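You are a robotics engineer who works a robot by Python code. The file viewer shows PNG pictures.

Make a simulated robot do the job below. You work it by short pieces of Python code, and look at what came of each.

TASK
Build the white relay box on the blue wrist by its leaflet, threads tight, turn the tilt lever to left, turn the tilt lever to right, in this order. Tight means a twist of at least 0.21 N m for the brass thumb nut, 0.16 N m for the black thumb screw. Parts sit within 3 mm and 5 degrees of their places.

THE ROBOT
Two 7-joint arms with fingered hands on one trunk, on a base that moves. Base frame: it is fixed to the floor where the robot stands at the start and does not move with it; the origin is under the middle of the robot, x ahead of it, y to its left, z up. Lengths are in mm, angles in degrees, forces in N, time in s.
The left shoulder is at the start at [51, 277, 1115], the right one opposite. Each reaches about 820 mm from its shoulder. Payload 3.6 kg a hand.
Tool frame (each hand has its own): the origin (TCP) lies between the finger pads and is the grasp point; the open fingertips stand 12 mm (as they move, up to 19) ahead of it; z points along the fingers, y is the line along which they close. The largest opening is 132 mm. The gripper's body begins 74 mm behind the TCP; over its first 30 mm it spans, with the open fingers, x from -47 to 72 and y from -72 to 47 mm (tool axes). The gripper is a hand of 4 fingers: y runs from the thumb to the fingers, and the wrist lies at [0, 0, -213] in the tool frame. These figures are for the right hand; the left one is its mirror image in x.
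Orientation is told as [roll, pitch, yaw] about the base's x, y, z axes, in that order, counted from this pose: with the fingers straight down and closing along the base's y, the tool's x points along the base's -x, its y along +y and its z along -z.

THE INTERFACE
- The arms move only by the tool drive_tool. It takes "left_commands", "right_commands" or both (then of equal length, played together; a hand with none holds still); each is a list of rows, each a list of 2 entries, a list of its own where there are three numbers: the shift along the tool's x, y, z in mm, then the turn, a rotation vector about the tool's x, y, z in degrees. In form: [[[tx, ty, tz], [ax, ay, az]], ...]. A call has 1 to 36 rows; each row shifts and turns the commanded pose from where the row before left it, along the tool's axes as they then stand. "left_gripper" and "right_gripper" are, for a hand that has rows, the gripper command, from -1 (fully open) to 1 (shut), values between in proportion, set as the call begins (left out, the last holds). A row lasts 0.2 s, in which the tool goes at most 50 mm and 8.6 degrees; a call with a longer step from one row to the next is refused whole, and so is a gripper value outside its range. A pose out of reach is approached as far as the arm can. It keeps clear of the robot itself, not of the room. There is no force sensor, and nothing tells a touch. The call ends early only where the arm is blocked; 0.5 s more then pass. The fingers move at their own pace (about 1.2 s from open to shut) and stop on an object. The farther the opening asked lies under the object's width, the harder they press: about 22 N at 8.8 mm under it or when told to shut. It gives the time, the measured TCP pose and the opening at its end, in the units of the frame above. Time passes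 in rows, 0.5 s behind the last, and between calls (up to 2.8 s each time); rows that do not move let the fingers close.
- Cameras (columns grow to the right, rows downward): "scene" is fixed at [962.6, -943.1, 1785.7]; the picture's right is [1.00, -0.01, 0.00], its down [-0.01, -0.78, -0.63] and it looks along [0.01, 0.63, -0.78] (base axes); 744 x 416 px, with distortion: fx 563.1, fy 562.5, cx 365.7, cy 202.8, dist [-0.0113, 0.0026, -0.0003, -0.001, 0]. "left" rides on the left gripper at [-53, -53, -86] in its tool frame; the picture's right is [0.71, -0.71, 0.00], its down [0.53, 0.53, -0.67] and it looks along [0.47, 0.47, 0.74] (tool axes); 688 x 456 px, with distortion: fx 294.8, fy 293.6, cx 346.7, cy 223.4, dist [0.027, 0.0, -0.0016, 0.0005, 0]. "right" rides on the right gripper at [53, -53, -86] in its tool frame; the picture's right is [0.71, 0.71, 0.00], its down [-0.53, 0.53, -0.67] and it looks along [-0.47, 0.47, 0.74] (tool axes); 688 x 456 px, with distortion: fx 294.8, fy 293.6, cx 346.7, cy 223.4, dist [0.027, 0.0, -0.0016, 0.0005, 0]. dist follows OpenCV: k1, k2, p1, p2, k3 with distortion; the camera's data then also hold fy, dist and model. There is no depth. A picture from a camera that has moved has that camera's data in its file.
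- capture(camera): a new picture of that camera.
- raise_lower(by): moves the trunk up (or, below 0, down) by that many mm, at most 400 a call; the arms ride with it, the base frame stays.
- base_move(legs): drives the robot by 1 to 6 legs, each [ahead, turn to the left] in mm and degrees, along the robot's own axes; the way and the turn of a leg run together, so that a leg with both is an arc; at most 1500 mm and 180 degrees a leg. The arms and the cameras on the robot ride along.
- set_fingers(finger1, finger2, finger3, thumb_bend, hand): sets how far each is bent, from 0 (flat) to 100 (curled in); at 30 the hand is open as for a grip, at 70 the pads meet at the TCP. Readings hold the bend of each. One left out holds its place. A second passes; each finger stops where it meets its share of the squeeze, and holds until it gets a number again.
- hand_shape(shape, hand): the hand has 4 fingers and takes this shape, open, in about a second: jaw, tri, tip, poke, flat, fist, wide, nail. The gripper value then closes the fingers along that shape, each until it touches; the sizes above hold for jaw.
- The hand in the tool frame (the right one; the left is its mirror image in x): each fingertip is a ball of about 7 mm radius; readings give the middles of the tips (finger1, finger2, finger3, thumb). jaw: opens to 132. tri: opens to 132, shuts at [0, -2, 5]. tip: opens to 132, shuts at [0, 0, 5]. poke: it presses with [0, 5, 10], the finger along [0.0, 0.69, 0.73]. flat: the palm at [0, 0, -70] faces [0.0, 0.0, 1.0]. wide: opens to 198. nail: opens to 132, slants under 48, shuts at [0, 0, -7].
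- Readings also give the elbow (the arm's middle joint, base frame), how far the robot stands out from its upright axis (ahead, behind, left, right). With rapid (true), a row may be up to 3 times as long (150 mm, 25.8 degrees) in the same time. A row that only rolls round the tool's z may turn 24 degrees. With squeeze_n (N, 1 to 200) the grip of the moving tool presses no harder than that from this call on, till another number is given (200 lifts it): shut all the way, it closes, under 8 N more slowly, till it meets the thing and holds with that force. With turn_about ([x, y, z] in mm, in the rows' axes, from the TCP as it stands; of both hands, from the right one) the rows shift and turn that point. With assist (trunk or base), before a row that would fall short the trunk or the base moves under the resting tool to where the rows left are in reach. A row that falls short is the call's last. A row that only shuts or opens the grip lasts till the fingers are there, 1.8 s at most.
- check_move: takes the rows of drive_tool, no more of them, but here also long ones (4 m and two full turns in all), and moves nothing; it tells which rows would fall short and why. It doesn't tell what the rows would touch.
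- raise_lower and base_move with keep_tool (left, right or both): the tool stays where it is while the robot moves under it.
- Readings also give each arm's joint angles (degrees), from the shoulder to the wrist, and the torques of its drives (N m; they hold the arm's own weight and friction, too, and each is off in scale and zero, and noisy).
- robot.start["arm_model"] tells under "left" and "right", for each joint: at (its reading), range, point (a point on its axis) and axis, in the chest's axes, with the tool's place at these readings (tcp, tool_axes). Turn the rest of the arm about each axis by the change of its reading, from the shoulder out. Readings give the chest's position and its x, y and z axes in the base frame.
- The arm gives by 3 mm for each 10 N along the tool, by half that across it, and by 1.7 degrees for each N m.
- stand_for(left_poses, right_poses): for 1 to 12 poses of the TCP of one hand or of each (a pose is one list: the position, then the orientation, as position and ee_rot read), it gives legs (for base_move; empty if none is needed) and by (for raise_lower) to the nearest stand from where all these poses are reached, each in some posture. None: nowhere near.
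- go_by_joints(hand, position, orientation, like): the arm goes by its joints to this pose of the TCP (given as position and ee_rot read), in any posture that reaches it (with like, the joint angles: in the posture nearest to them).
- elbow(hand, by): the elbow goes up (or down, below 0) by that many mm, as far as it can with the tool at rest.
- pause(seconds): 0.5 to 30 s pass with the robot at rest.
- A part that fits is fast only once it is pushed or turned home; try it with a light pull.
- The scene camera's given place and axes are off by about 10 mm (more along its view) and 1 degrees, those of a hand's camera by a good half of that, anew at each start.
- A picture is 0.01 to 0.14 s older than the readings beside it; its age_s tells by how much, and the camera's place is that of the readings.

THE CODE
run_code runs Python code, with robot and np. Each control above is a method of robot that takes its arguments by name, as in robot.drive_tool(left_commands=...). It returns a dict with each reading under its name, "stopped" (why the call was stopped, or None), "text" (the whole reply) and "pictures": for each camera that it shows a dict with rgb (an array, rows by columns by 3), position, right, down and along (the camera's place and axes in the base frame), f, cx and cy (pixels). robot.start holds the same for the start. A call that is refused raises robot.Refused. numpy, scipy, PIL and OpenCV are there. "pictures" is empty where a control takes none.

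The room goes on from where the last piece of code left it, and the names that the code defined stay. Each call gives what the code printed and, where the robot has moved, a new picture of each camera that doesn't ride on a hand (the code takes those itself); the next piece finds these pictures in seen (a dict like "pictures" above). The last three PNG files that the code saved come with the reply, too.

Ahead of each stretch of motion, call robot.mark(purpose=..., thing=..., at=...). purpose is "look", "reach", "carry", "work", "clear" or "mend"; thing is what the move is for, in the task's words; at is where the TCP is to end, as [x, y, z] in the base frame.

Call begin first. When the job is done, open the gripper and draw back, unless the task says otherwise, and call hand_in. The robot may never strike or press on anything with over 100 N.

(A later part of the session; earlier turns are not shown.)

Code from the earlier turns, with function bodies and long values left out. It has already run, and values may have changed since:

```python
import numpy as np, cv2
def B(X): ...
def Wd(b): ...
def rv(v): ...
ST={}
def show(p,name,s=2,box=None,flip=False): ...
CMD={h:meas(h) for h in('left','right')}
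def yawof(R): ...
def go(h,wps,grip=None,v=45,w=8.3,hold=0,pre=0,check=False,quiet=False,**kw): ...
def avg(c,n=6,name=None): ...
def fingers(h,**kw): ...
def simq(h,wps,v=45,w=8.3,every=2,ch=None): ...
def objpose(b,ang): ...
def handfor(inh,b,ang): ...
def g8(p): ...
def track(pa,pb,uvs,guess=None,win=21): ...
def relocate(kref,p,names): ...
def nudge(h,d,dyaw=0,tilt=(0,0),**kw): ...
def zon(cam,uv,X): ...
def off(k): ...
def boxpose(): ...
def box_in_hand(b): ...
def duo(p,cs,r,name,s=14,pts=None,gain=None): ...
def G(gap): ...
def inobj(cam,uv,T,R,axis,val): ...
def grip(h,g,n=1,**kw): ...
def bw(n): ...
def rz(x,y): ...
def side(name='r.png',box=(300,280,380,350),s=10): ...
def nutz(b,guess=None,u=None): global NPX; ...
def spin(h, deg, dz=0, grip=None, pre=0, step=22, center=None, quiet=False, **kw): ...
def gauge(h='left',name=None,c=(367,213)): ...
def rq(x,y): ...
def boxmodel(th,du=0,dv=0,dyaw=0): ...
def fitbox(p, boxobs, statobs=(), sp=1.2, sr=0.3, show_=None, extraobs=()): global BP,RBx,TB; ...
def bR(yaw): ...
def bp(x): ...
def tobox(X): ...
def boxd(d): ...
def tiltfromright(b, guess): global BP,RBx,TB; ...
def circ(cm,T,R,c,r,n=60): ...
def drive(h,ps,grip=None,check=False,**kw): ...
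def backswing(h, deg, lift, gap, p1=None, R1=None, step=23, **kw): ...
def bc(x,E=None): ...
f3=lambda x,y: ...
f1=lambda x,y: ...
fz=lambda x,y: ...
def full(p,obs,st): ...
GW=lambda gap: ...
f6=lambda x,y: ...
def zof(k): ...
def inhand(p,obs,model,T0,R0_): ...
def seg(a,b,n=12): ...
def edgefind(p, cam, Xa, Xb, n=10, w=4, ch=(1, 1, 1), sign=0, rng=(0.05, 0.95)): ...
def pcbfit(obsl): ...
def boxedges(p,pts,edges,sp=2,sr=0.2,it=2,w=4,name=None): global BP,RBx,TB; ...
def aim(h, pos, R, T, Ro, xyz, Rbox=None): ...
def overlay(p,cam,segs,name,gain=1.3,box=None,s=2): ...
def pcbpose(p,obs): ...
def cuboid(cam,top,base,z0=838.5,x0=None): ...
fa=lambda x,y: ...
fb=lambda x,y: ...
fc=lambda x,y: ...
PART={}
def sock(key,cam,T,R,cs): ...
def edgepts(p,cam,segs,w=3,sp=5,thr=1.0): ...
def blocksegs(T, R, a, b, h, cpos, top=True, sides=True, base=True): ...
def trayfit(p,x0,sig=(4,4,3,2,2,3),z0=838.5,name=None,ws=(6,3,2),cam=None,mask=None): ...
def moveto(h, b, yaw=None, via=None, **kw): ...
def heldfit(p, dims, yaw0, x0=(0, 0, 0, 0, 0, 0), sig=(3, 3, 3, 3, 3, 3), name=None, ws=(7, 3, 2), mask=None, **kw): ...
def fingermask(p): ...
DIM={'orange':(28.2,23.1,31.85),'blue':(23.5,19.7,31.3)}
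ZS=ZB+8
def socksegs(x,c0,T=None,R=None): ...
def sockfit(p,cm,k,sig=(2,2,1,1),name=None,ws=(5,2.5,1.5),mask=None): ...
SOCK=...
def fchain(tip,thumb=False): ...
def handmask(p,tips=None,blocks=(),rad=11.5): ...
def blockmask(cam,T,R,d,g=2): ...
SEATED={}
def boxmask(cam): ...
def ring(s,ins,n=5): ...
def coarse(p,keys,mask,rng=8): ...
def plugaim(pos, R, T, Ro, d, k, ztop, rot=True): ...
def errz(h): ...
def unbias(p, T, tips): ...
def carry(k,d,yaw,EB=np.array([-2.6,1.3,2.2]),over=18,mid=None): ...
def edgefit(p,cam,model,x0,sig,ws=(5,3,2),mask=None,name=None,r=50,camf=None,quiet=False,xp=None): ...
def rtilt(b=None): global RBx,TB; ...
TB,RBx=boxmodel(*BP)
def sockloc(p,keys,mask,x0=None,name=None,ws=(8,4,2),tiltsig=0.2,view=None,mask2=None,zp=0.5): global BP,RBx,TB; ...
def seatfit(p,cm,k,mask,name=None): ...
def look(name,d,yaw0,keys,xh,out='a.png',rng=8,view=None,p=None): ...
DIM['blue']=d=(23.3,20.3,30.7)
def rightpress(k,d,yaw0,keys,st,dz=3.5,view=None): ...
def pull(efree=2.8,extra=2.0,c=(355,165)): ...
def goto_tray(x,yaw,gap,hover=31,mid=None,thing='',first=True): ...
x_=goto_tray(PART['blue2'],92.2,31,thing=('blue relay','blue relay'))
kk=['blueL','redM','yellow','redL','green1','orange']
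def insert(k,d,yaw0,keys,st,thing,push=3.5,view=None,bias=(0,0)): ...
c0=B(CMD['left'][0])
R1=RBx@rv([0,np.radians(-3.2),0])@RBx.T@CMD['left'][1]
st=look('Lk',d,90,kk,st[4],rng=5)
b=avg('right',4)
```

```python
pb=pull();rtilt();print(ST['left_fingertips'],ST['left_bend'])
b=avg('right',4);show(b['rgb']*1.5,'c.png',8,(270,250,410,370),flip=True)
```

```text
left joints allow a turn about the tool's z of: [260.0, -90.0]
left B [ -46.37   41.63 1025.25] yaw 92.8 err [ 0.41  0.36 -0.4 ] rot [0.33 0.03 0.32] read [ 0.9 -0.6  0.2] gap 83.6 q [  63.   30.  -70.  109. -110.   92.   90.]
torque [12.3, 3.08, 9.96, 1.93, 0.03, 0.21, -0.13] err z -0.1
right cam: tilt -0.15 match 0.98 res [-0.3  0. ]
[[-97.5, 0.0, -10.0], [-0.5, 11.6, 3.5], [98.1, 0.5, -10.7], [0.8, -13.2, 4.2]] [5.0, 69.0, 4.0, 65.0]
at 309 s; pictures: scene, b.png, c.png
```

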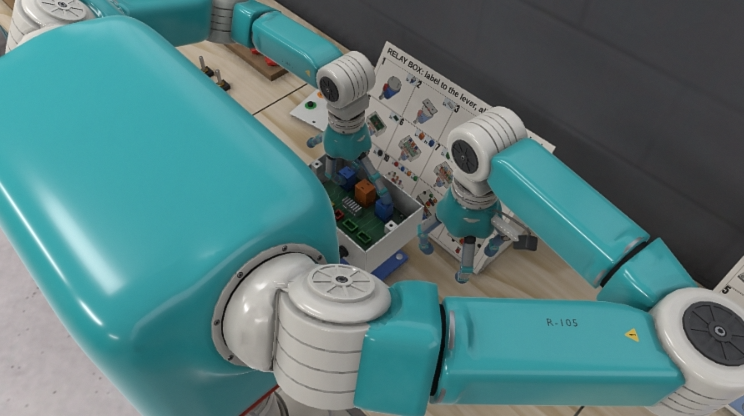

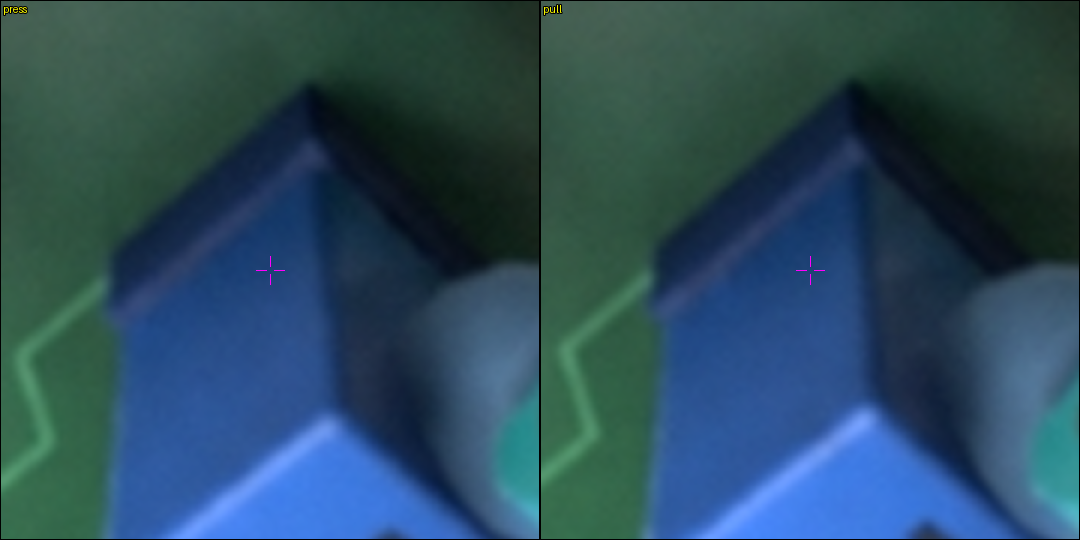

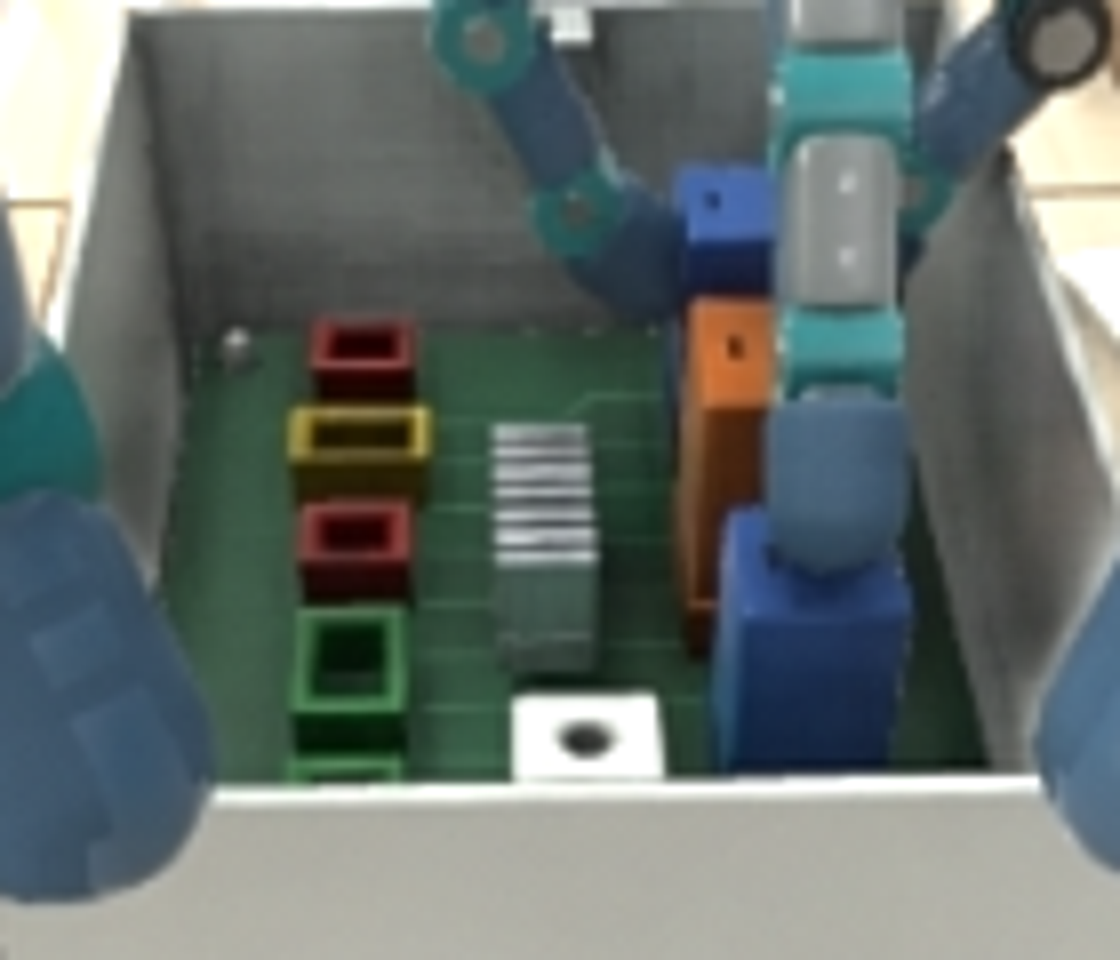

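```python
SEATED['blueL']=DIM['blue']
robot.mark(purpose='clear',thing='blue relay',at=[float(v) for v in CMD['left'][0]+[0,0,45]])
c0=B(CMD['left'][0])
r=go('left',[(c0+boxd([0,0,0.5]),None),(c0+boxd([0,0,10]),None,10),(c0+boxd([0,0,48]),bR(90),38)],grip=G(30))
p=avg('left',4,'L47');show(p['rgb']*1.5,'a.png',2,flip=True);print(ST['left_fingertips'],ST['left_shape']);tp47=ST['left_fingertips']
x=PART['red1'];E=np.array([0.2,0.8,1.6]);t=np.array([x[0],x[1],863.6+32])-E
robot.mark(purpose='reach',thing='red plug',at=[float(v) for v in Wd((x[0],x[1],865))])
W_=[((-130,42,1086),45),((-225,30,1072),-5),((-256,12,1000),-55),(t+[-4,1,36],-85,40),(t,-88,30)]
simq('left',W_,w=17,every=1)
```

```text
left joints allow a turn about the tool's z of: [260.0, -80.0]
left B [ -48.13   42.29 1075.01] yaw 92.2 err [-1.22  1.03  1.36] rot [ 0.2  -0.2   0.27] read [-0.5  0.4  1.1] gap 29.8 q [  68.   30.  -67.  113. -106.   97.   93.]
[[-97.5, 0.0, -10.0], [0.0, 20.7, 4.8], [95.5, -0.1, -10.5], [0.3, -20.3, 4.3]] tip
1 [ -75.   42. 1078.] [  67.   36.  -67.  115. -104.   95.   76.] 0.0 [-362.   10. 1272.] 338
2 [-102.   42. 1082.] [  67.   41.  -67.  118. -103.   94.   58.] 0.0 [-389.    1. 1283.] 347
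3 [-130.   42. 1086.] [  67.   47.  -67.  121. -101.   92.   40.] 0.1 [-415.  -10. 1294.] 353
4 [-162.   38. 1081.] [  65.   53.  -68.  124. -101.   90.   21.] 0.1 [-444.  -27. 1301.] 352
5 [-193.   34. 1077.] [  64.   59.  -68.  127. -101.   87.    1.] 0.1 [-470.  -48. 1310.] 351
6 [-225.   30. 1072.] [  62.   65.  -69.  128. -101.   84.  -20.] 0.2 [-494.  -71. 1320.] 351
7 [-235.   24. 1048.] [  59.   66.  -72.  128. -104.   81.  -37.] 0.0 [-500.  -80. 1313.] 342
8 [-246.   18. 1024.] [  57.   67.  -75.  128. -108.   78.  -55.] 0.0 [-506.  -88. 1307.] 336
9 [-256.   12. 1000.] [  56.   68.  -78.  127. -111.   74.  -72.] 0.0 [-510.  -95. 1302.] 331
10 [-249.    3.  965.] [  54.   65.  -82.  125. -117.   71.  -85.] 0.0 [-502.  -91. 1283.] 327
11 [-243.   -6.  930.] [  52.   61.  -87.  122. -122.   68.  -97.] 0.0 [-493.  -86. 1264.] 327
12 [-241.   -7.  912.] [  51.   59.  -88.  120. -124.   67.  -99.] 0.0 [-488.  -85. 1253.] 324
13 [-239.   -7.  894.] [  49.   58.  -89.  117. -126.   65. -100.] 0.0 [-483.  -85. 1243.] 323
at 311 s; pictures: scene, a.png
```

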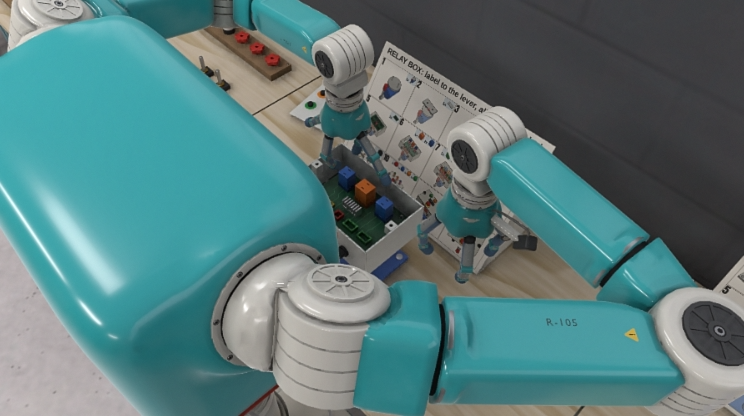

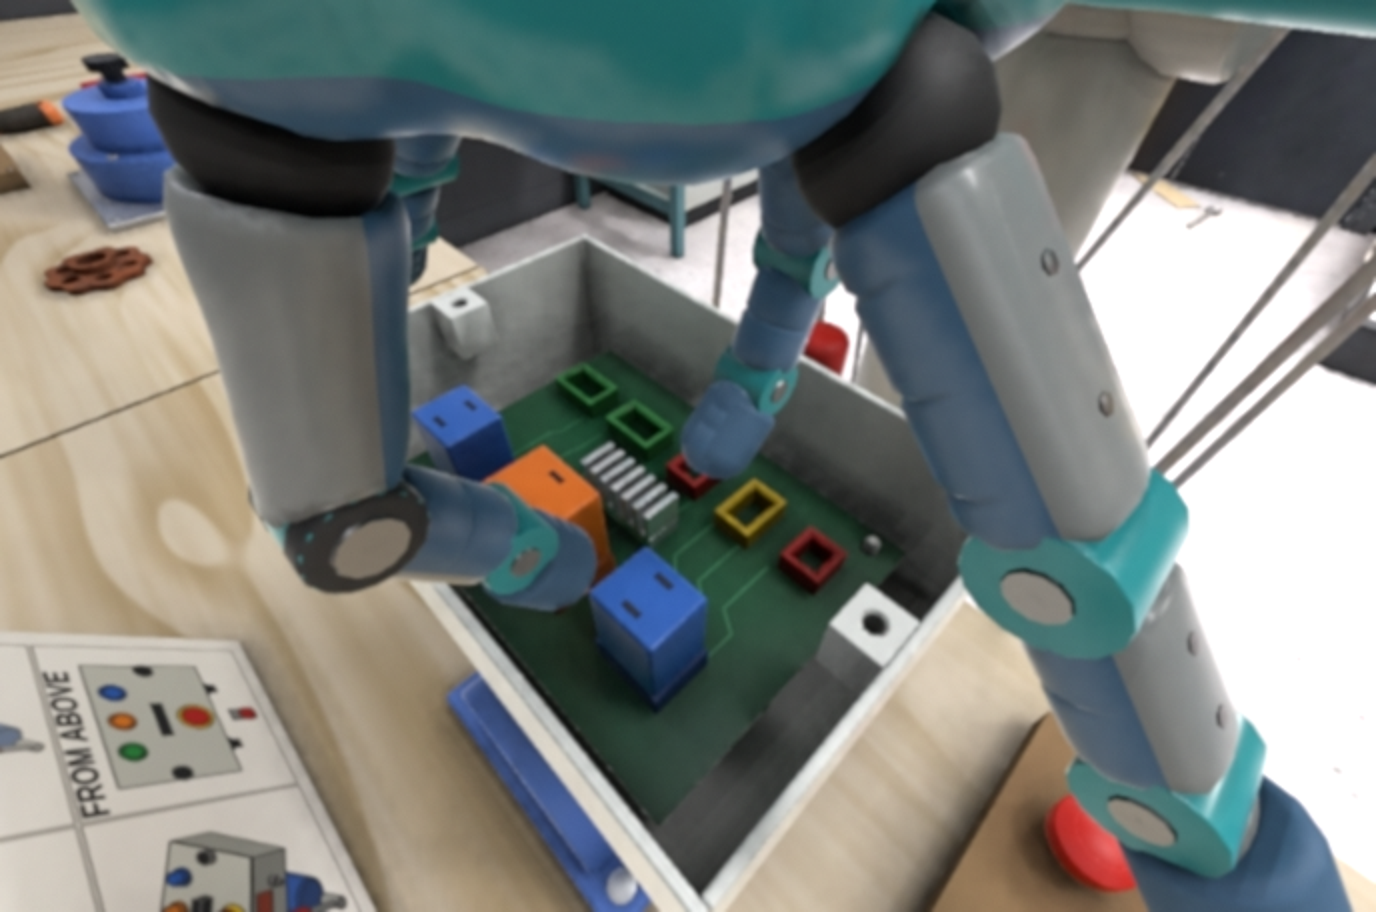

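```python
import inspect
robot.mark(purpose='reach',thing='red plug',at=[float(v) for v in Wd((PART['red1'][0],PART['red1'][1],865))])
r=go('left',W_,w=17,rapid=True)
p=avg('left',4,'Lt')
x=trayfit(p,PART['red1'],sig=(3,3,2,.4,.4,.8),name='c.png',mask=handmask(p),ws=(5,3,2))
print(ST['left_bend'],ST['left_fingertips'])
show(p['rgb']*1.3,'a.png',2)
```

```text
left joints allow a turn about the tool's z of: [110.0, -320.0]
left B [-238.05   -6.48  894.07] yaw -88.0 err [0.72 0.67 0.07] rot [0.52 0.04 0.05] read [0.8 1.1 0.5] gap 29.8 q [  50.   58.  -89.  118. -126.   66.  -99.]
fit [-237.98   -5.68    2.69   11.9    14.94   25.05] n 34 inl 34 rms 0.21
c.png px = (313,113) + xy/8
[4.0, 61.0, 6.0, 61.0] [[-97.5, 0.0, -10.0], [0.0, 20.7, 4.8], [95.5, -0.1, -10.5], [-0.3, -21.7, 4.9]]
at 314 s; pictures: scene, c.png, a.png
```

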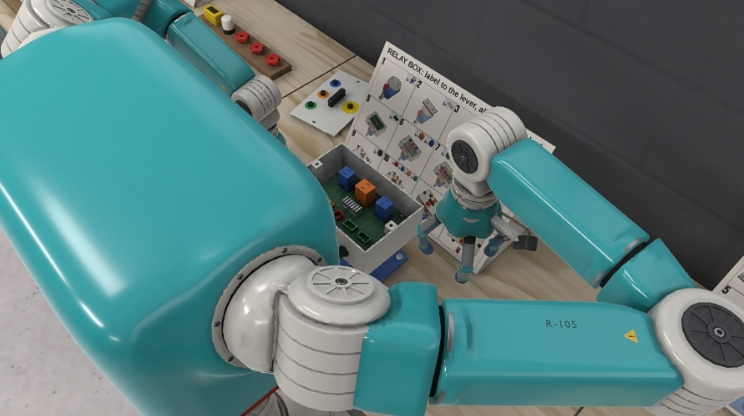

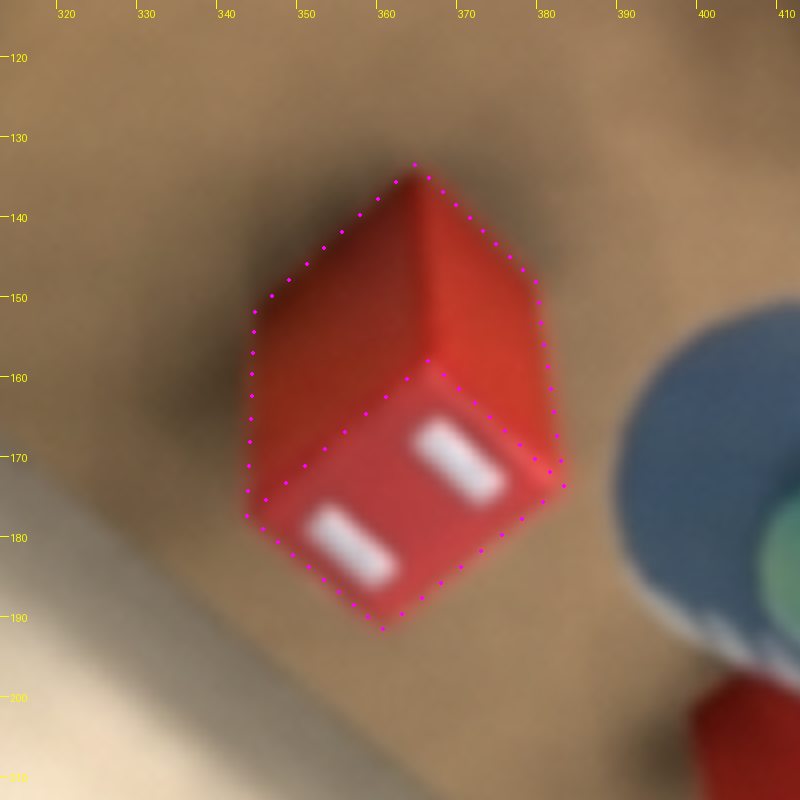

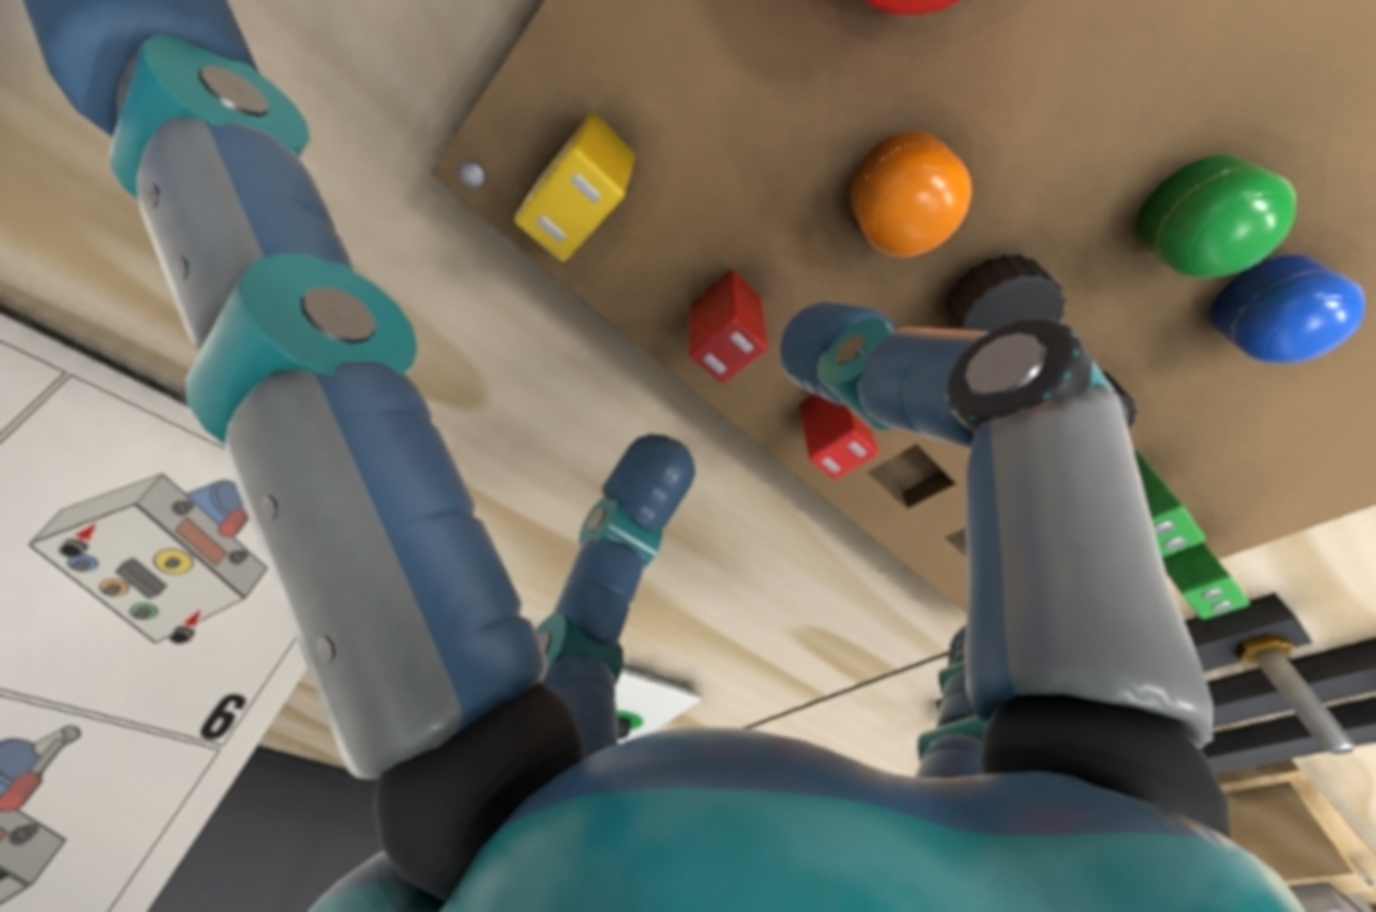

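```python
X=x.copy()
r=moveto('left',(X[0],X[1]-0.2,865.2),-87.6,v=16)
r=grip('left',1,squeeze_n=10)
p=avg('left',4,'Lg');DIM['red']=(12.2,14.9,25.0)
T,Ro,xh=heldfit(p,DIM['red'],-90,x0=(0,0,1.5,0,0,0),mask=handmask(p,rad=10),name='b.png');print(unbias(p,T,ST['left_fingertips']))
show(p['rgb']*1.3,'a.png',2)
```

```text
left joints allow a turn about the tool's z of: [120.0, -320.0]
left B [-237.56   -6.44  867.43] yaw -87.6 err [1.14 0.11 2.3 ] rot [0.27 0.16 0.09] read [1.1 0.7 2.6] gap 29.8 q [  48.   55.  -90.  113. -127.   64. -100.]
left t 316.8 gap 12.9 [15.0, 68.0, 15.0, 65.0] [[-87.2, 0.2, -2.2], [0.6, 12.1, 5.5], [87.0, 0.2, -2.9], [1.1, -13.4, 5.1]]
fit [ 0.14  1.14  3.19  1.73  0.07 -1.32] n 22 inl 21 rms 0.29
b.png px = (303,133) + xy/6
(array([-1.11,  0.1 ,  1.25]), np.float64(0.9793953280158364))
at 317 s; pictures: scene, b.png, a.png
```

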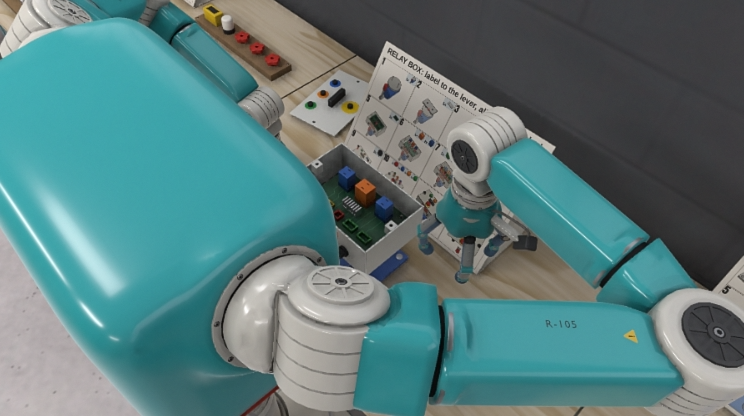

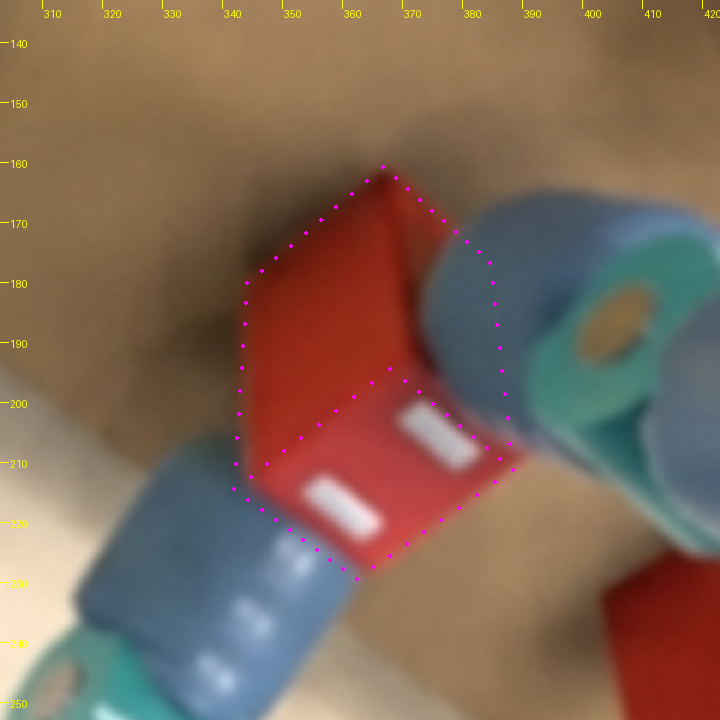

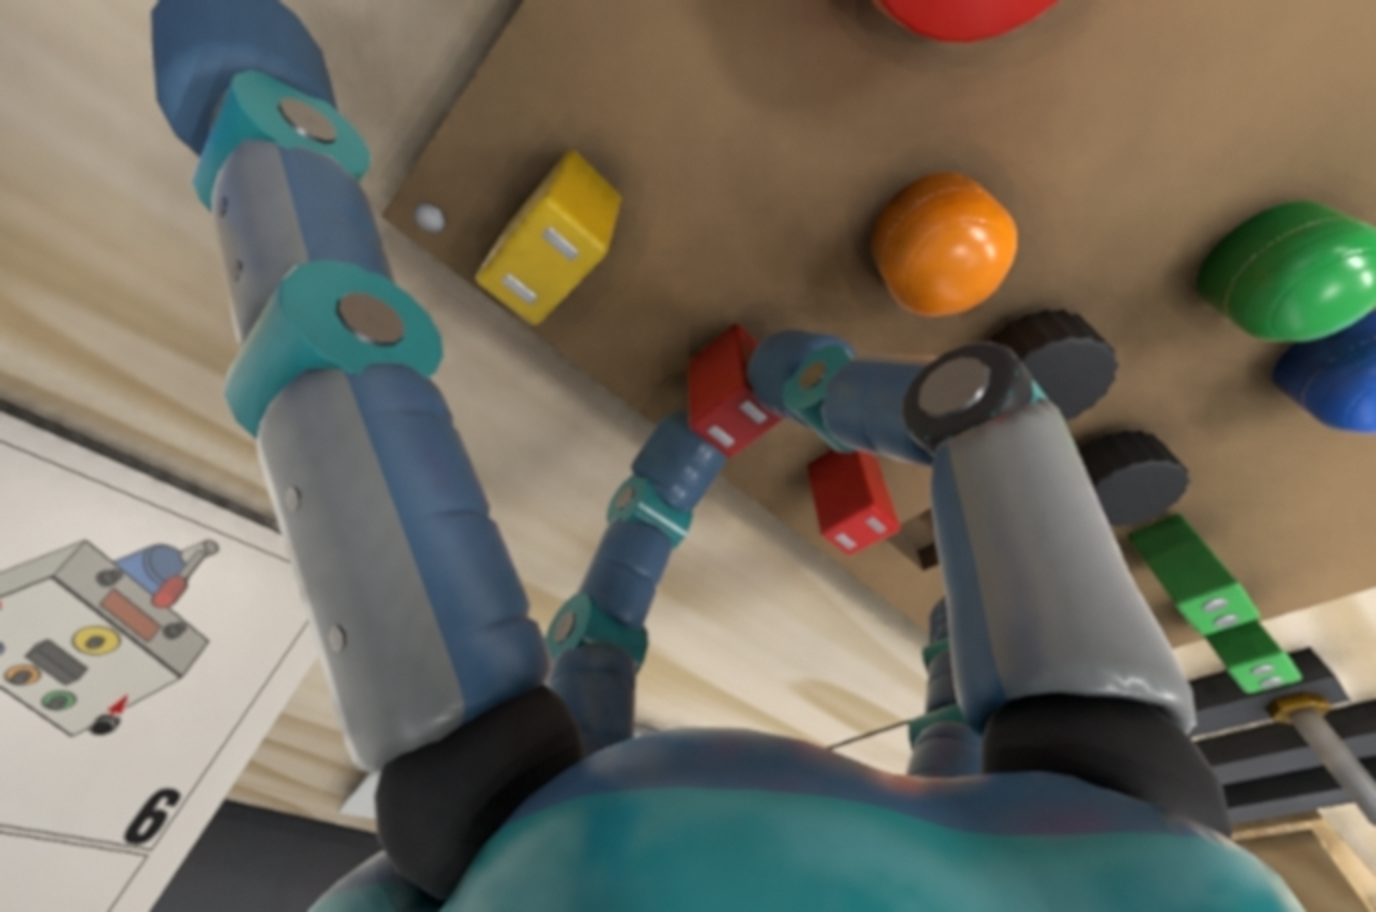

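```python
def carryW(k,d,yaw,EB,over=18,mid=None,zt=3):
    s=SOCK[k];c0=B(CMD['left'][0]);y0=yawof(CMD['left'][1]);R1=bR(yaw)
    tg=bp([s[0],s[1],ZS+d[2]+over+zt])-EB
    return [(c0+[0,0,16],CMD['left'][1],8)]+(mid or [((c0[0]-2,c0[1]+14,970),y0,40),((-232,14,1062),y0)])+[((-165,6,1093),R1),((tg[0]-50,tg[1]+6,1094),R1),(tg+[-6,0,26],R1,35),(tg,R1,14)]
W_=carryW('redM',DIM['red'],-90,np.array([0.5,0.8,2.2]))
simq('left',W_)
print(W_[-1][0])
```

```text
1 [-239.   -7.  873.] [  48.   56.  -89.  114. -126.   64. -101.] 0.0 [-478.  -84. 1229.] 319
3 [-239.   -2.  911.] [  51.   59.  -88.  119. -123.   67. -101.] 0.0 [-486.  -82. 1252.] 318
5 [-241.    7.  970.] [  57.   64.  -84.  125. -115.   71. -101.] 0.0 [-496.  -79. 1288.] 324
7 [-235.   12. 1031.] [  64.   67.  -80.  130. -106.   76. -100.] 0.0 [-499.  -76. 1323.] 344
9 [-199.   10. 1078.] [ 70.  63. -77. 132. -99.  81. -94.] 0.0 [-478.  -50. 1340.] 371
11 [-129.   -0. 1093.] [ 75.  50. -76. 130. -97.  85. -83.] 0.0 [-418.   -4. 1334.] 385
13 [ -57.  -12. 1094.] [ 79.  36. -77. 125. -98.  87. -75.] 0.0 [-344.   27. 1324.] 365
15 [ -13.  -18. 1067.] [  78.   26.  -80.  118. -101.   86.  -72.] 0.0 [-297.   34. 1304.] 339
17 [  -7.  -18. 1041.] [  76.   24.  -82.  116. -105.   85.  -72.] 0.2 [-291.   32. 1288.] 329
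[  -7.01  -18.39 1041.28]
at 317 s; pictures: none, as the robot has not moved
```

```python
robot.mark(purpose='carry',thing='red plug',at=[float(v) for v in bw([*SOCK['redM'][:2],ZS+25+3])])
r=go('left',W_)
print(ST['left_bend'],ST['left_fingertips'])
rtilt();p=avg('left',4,'Lh');show(p['rgb']*1.5,'c.png',2)
KEYS=['redM','yellow','redL','green1','green2','orange','blueL','blueR']
st=look('Lh',DIM['red'],-90,KEYS,(0.5,0.8,3.5,0,0,0),p=p,view=(170,20,530,330))
```

```text
left joints allow a turn about the tool's z of: [100.0, -250.0]
left B [  -6.36  -18.81 1042.61] yaw -87.9 err [ 0.65 -0.43  1.33] rot [0.33 0.2  0.17] read [ 1.3 -0.6  1.8] gap 12.8 q [  76.   24.  -82.  116. -105.   84.  -72.]
[27.0, 67.0, 28.0, 65.0] [[-76.0, 0.6, 4.5], [0.6, 12.1, 5.5], [74.6, 0.3, 3.9], [-0.1, -13.3, 3.3]]
right cam: tilt -0.18 match 0.95 res [-0.1  0. ]
fit [-0.65 -0.41  1.5   0.25  0.31  0.07] n 19 inl 19 rms 0.29
b.png px = (304,133) + xy/6
held [0.03 0.15 2.57] scale 1.012
coarse [ 1.47 -0.69  0.71 -2.  ]
fit [-0.86 -0.07  0.44 -0.08 -0.13  0.26  0.08] n 132 inl 131 rms 0.33
tilt -0.10 hand shift [-0.52 -0.69  0.44] hand in box [ -7.08 -32.8    6.16]
plug tip in box [ -7.28 -32.56 -29.4 ] top [ -7.11 -32.63   3.6 ] (seated -14.4) axes [0.13 0.3  0.36]
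at 321 s; pictures: scene, c.png, b.png, a.png
```

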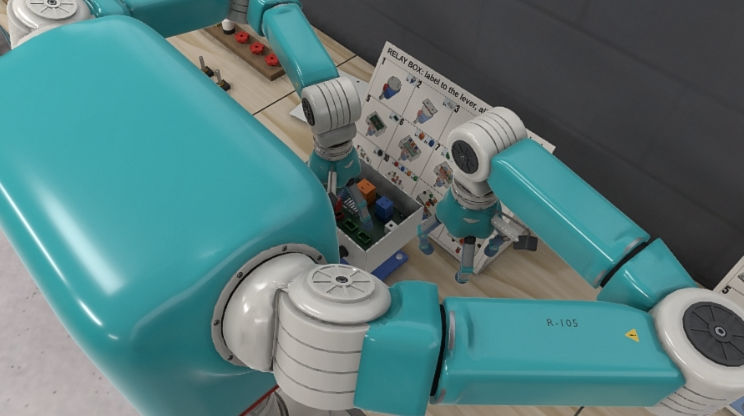

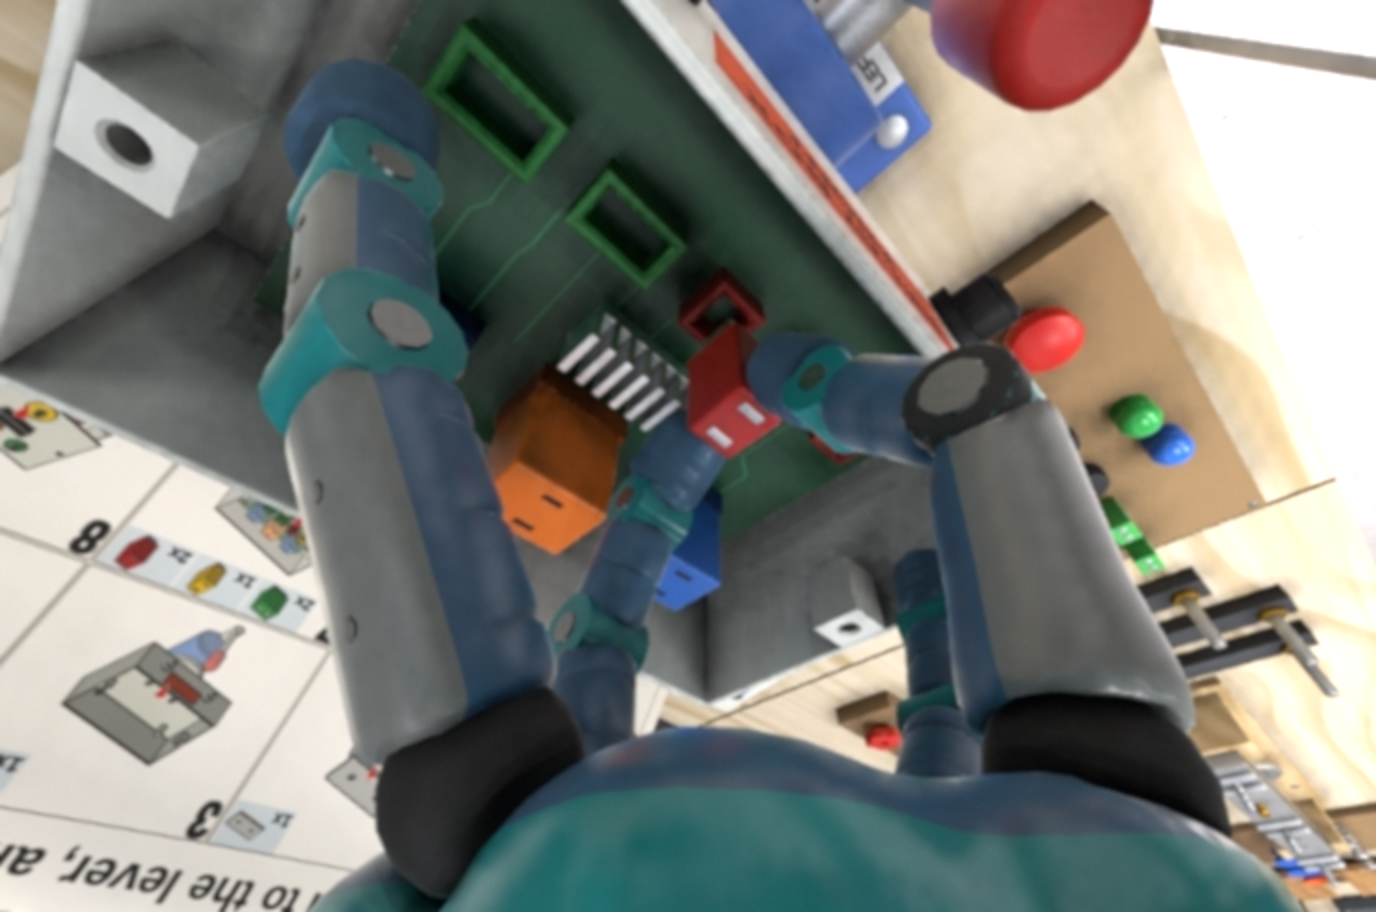

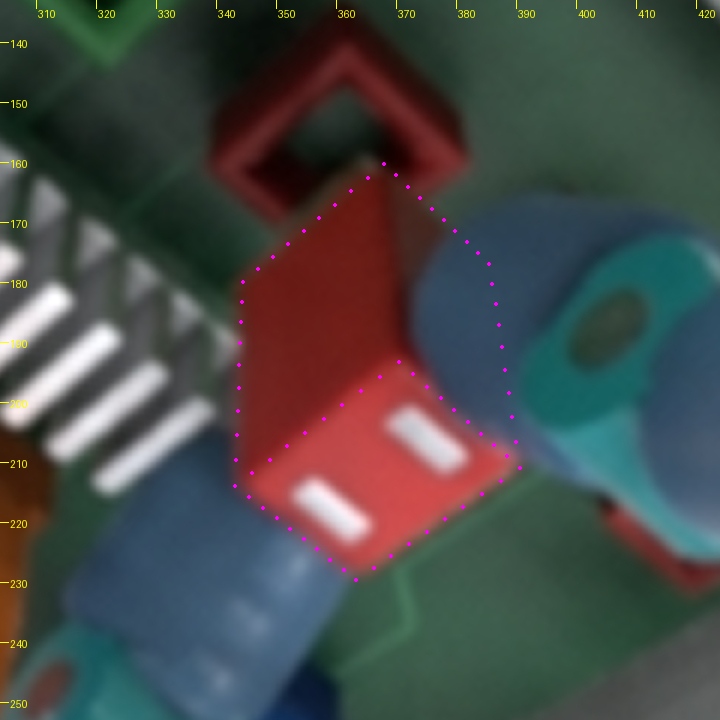

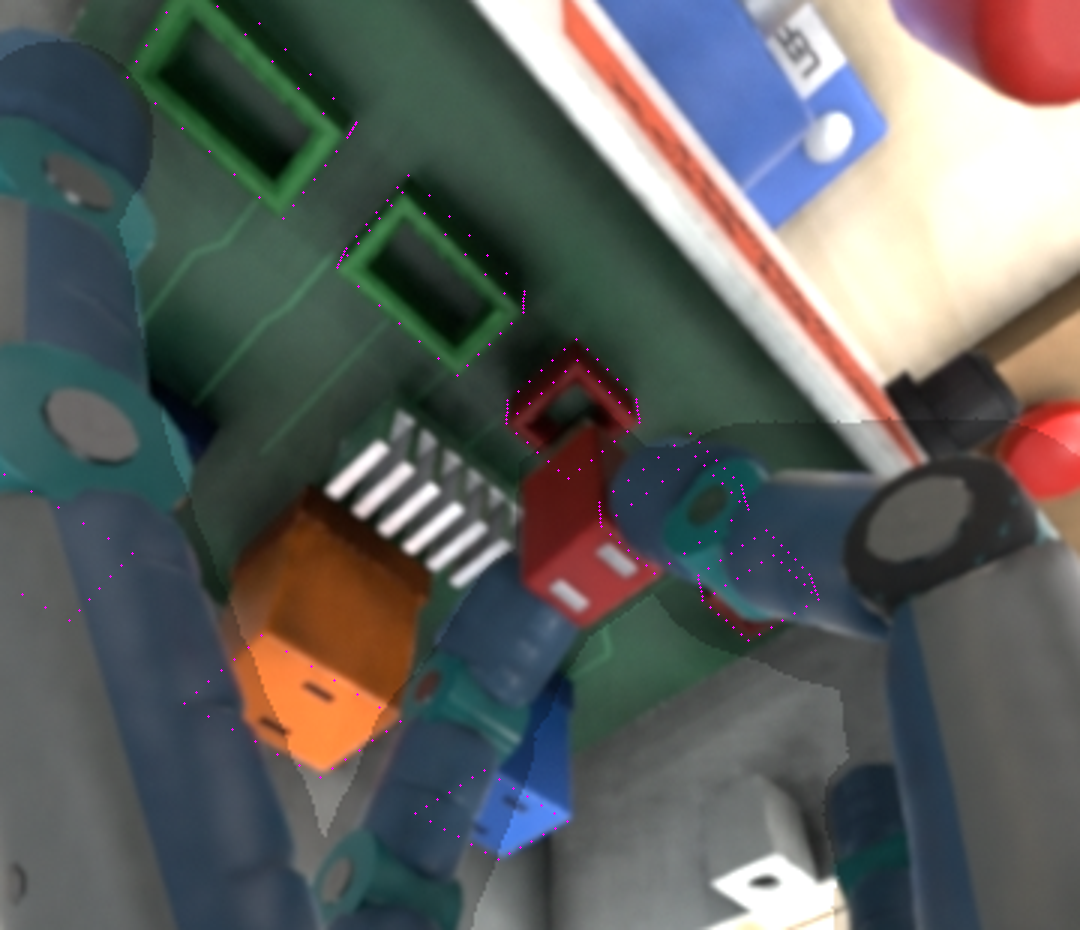

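```python
VW=(220,20,480,280)
st=insert('redM',DIM['red'],-90,KEYS,st,'red plug',push=3.5,view=VW)
print(ST['left_fingertips'])
```

```text
left joints allow a turn about the tool's z of: [100.0, -260.0]
left B [  -6.59  -17.57 1036.03] yaw -88.4 err [-0.13 -0.94  1.75] rot [ 0.12  0.07 -0.  ] read [-0.1 -0.8  2.5] gap 12.8 q [  76.   24.  -83.  115. -106.   84.  -73.]
right cam: tilt -0.13 match 0.98 res [ 0. -0.]
fit [-1.9  -1.15 -0.27  0.1   1.   -0.05] n 20 inl 20 rms 0.26
b.png px = (303,131) + xy/6
held [-0.32  0.15  2.18] scale 1.027
coarse [ 1.34 -0.7   0.72 -0.  ]
fit [-0.56 -0.12  0.79  0.05 -0.1   0.3   0.  ] n 126 inl 125 rms 0.33
tilt -0.13 hand shift [-0.29 -0.5   0.79] hand in box [ -6.95 -31.37  -0.07]
plug tip in box [ -7.03 -31.21 -35.24] top [ -6.62 -31.21  -2.25] (seated -14.4) axes [-0.    0.72 -0.01]
offset [0.39 0.31]
left joints allow a turn about the tool's z of: [100.0, -260.0]
left B [  -4.77  -16.81 1024.7 ] yaw -88.5 err [ 1.35 -0.45  6.07] rot [ 0.19 -0.12 -0.06] read [ 2.  -0.5  6.7] gap 13.4 q [  75.   24.  -84.  114. -107.   83.  -73.]
torque change [-2.11  0.01 -4.78 -0.65  0.02 -0.05  0.03]
right cam: tilt -0.12 match 0.94 res [ 0.2 -0. ]
fit [-1.89 -1.49 -2.13  0.11 -0.03 -0.93] n 17 inl 17 rms 0.33
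b.png px = (301,137) + xy/6
held [0.97 0.85 2.2 ] scale 1.049
coarse [ 1.27 -1.41  0.02 -0.  ]
fit [-1.2  -0.14  0.44  0.01 -0.08  0.21  0.03] n 117 inl 117 rms 0.32
tilt -0.09 hand shift [-0.7  -0.99  0.44] hand in box [ -5.64 -31.14 -11.75]
plug tip in box [ -6.25 -30.28 -46.95] top [ -6.58 -30.29 -13.96] (seated -14.4) axes [-0.   -0.57  0.72]
[[-76.0, 0.6, 4.5], [0.6, 12.1, 5.5], [74.6, 0.3, 3.9], [-0.2, -11.9, 3.9]]
at 323 s; pictures: scene, b.png, a.png, c.png
```

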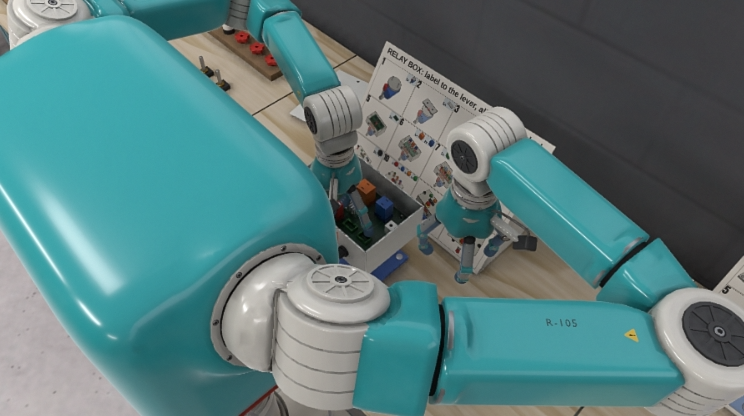

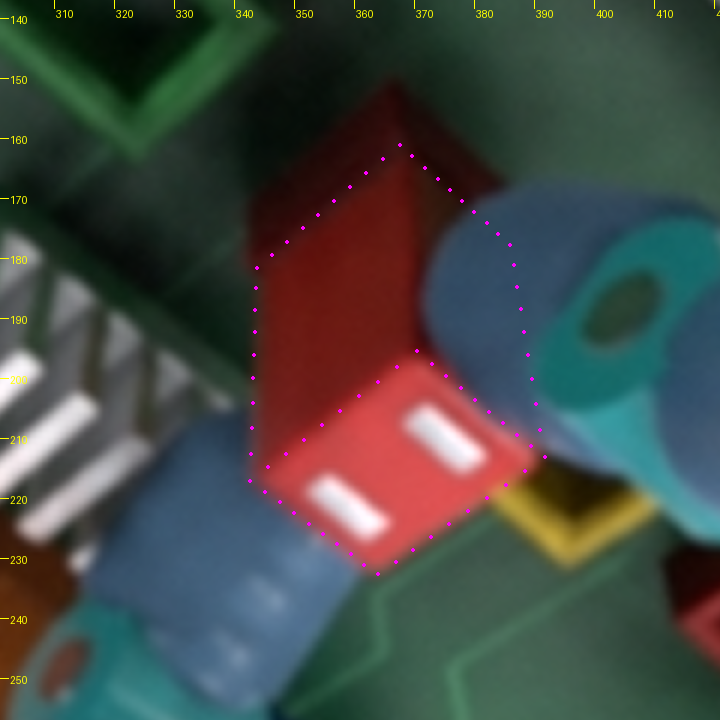

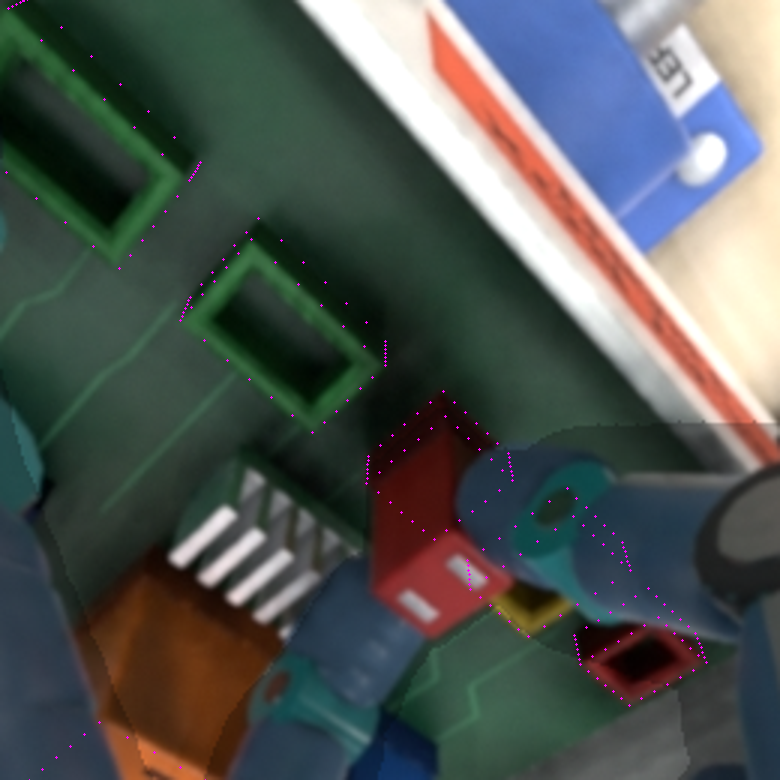

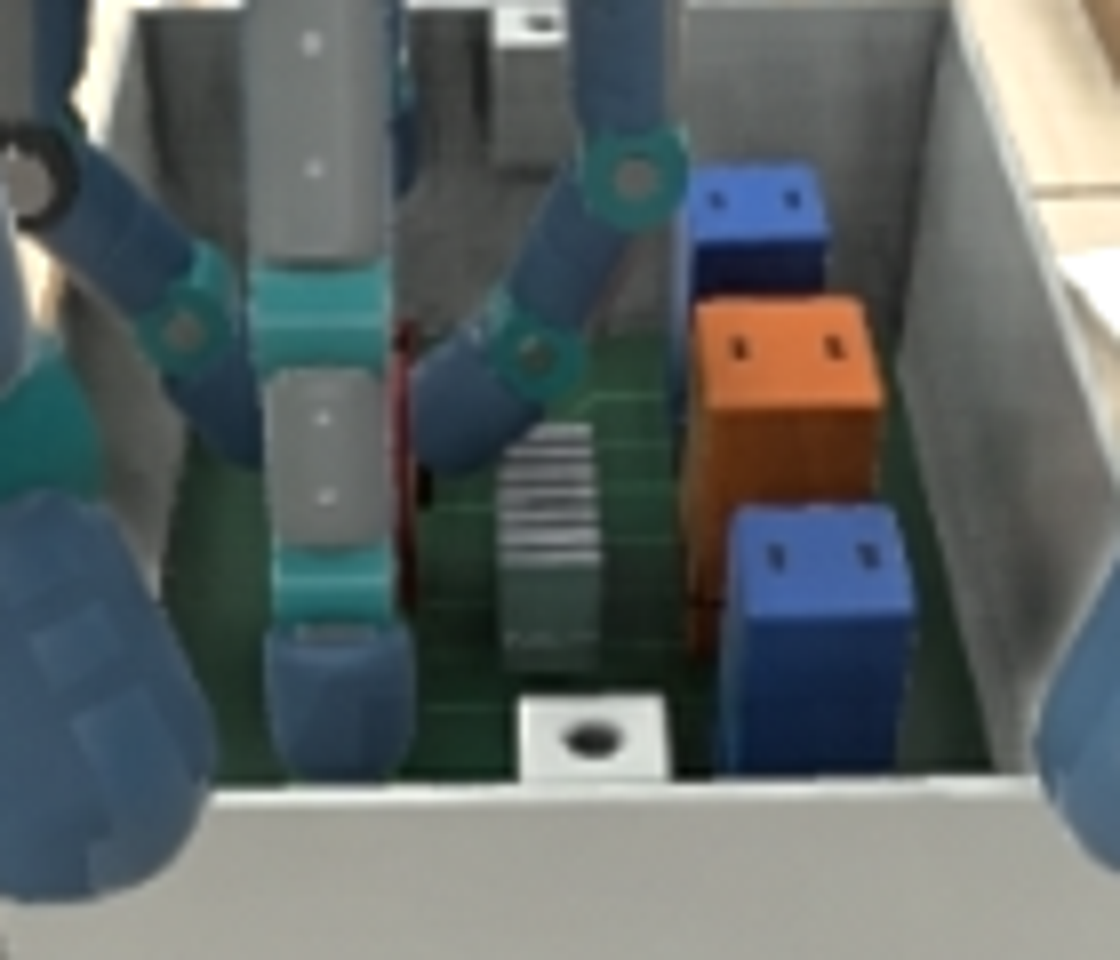

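```python
pb=pull(efree=2.1,extra=2.0,c=(365,185))
st=look('Lk',DIM['red'],-90,KEYS,st[4],rng=5,view=VW)
print(ST['left_fingertips'])
```

```text
left joints allow a turn about the tool's z of: [100.0, -260.0]
left B [  -5.53  -16.37 1027.4 ] yaw -88.4 err [ 0.6  -0.    0.71] rot [0.04 0.07 0.06] read [0.3 0.8 1.1] gap 12.8 q [  75.   24.  -84.  114. -107.   83.  -73.]
torque [11.96, 3.45, 9.39, 1.62, 0.12, 0.28, -0.1] err z 0.9
right cam: tilt -0.17 match 0.95 res [-0.1  0. ]
fit [-2.68 -2.69 -1.37 -0.84 -0.83 -0.29] n 22 inl 22 rms 0.32
b.png px = (300,133) + xy/6
held [1.08 0.35 4.47] scale 1.065
coarse [ 1.22 -1.41  0.02 -0.  ]
fit [-1.17 -0.55 -0.07 -0.05 -0.07  0.12  0.05] n 116 inl 116 rms 0.30
tilt -0.12 hand shift [-0.38 -1.24 -0.07] hand in box [ -6.   -30.94  -9.55]
plug tip in box [ -6.38 -30.14 -47.02] top [ -7.05 -30.59 -14.03] (seated -14.4) axes [ 0.77 -1.17  0.11]
[[-76.0, 0.6, 4.5], [0.6, 12.1, 5.5], [74.6, 0.3, 3.9], [-0.8, -12.9, 3.9]]
at 323 s; pictures: scene, b.png, a.png
```

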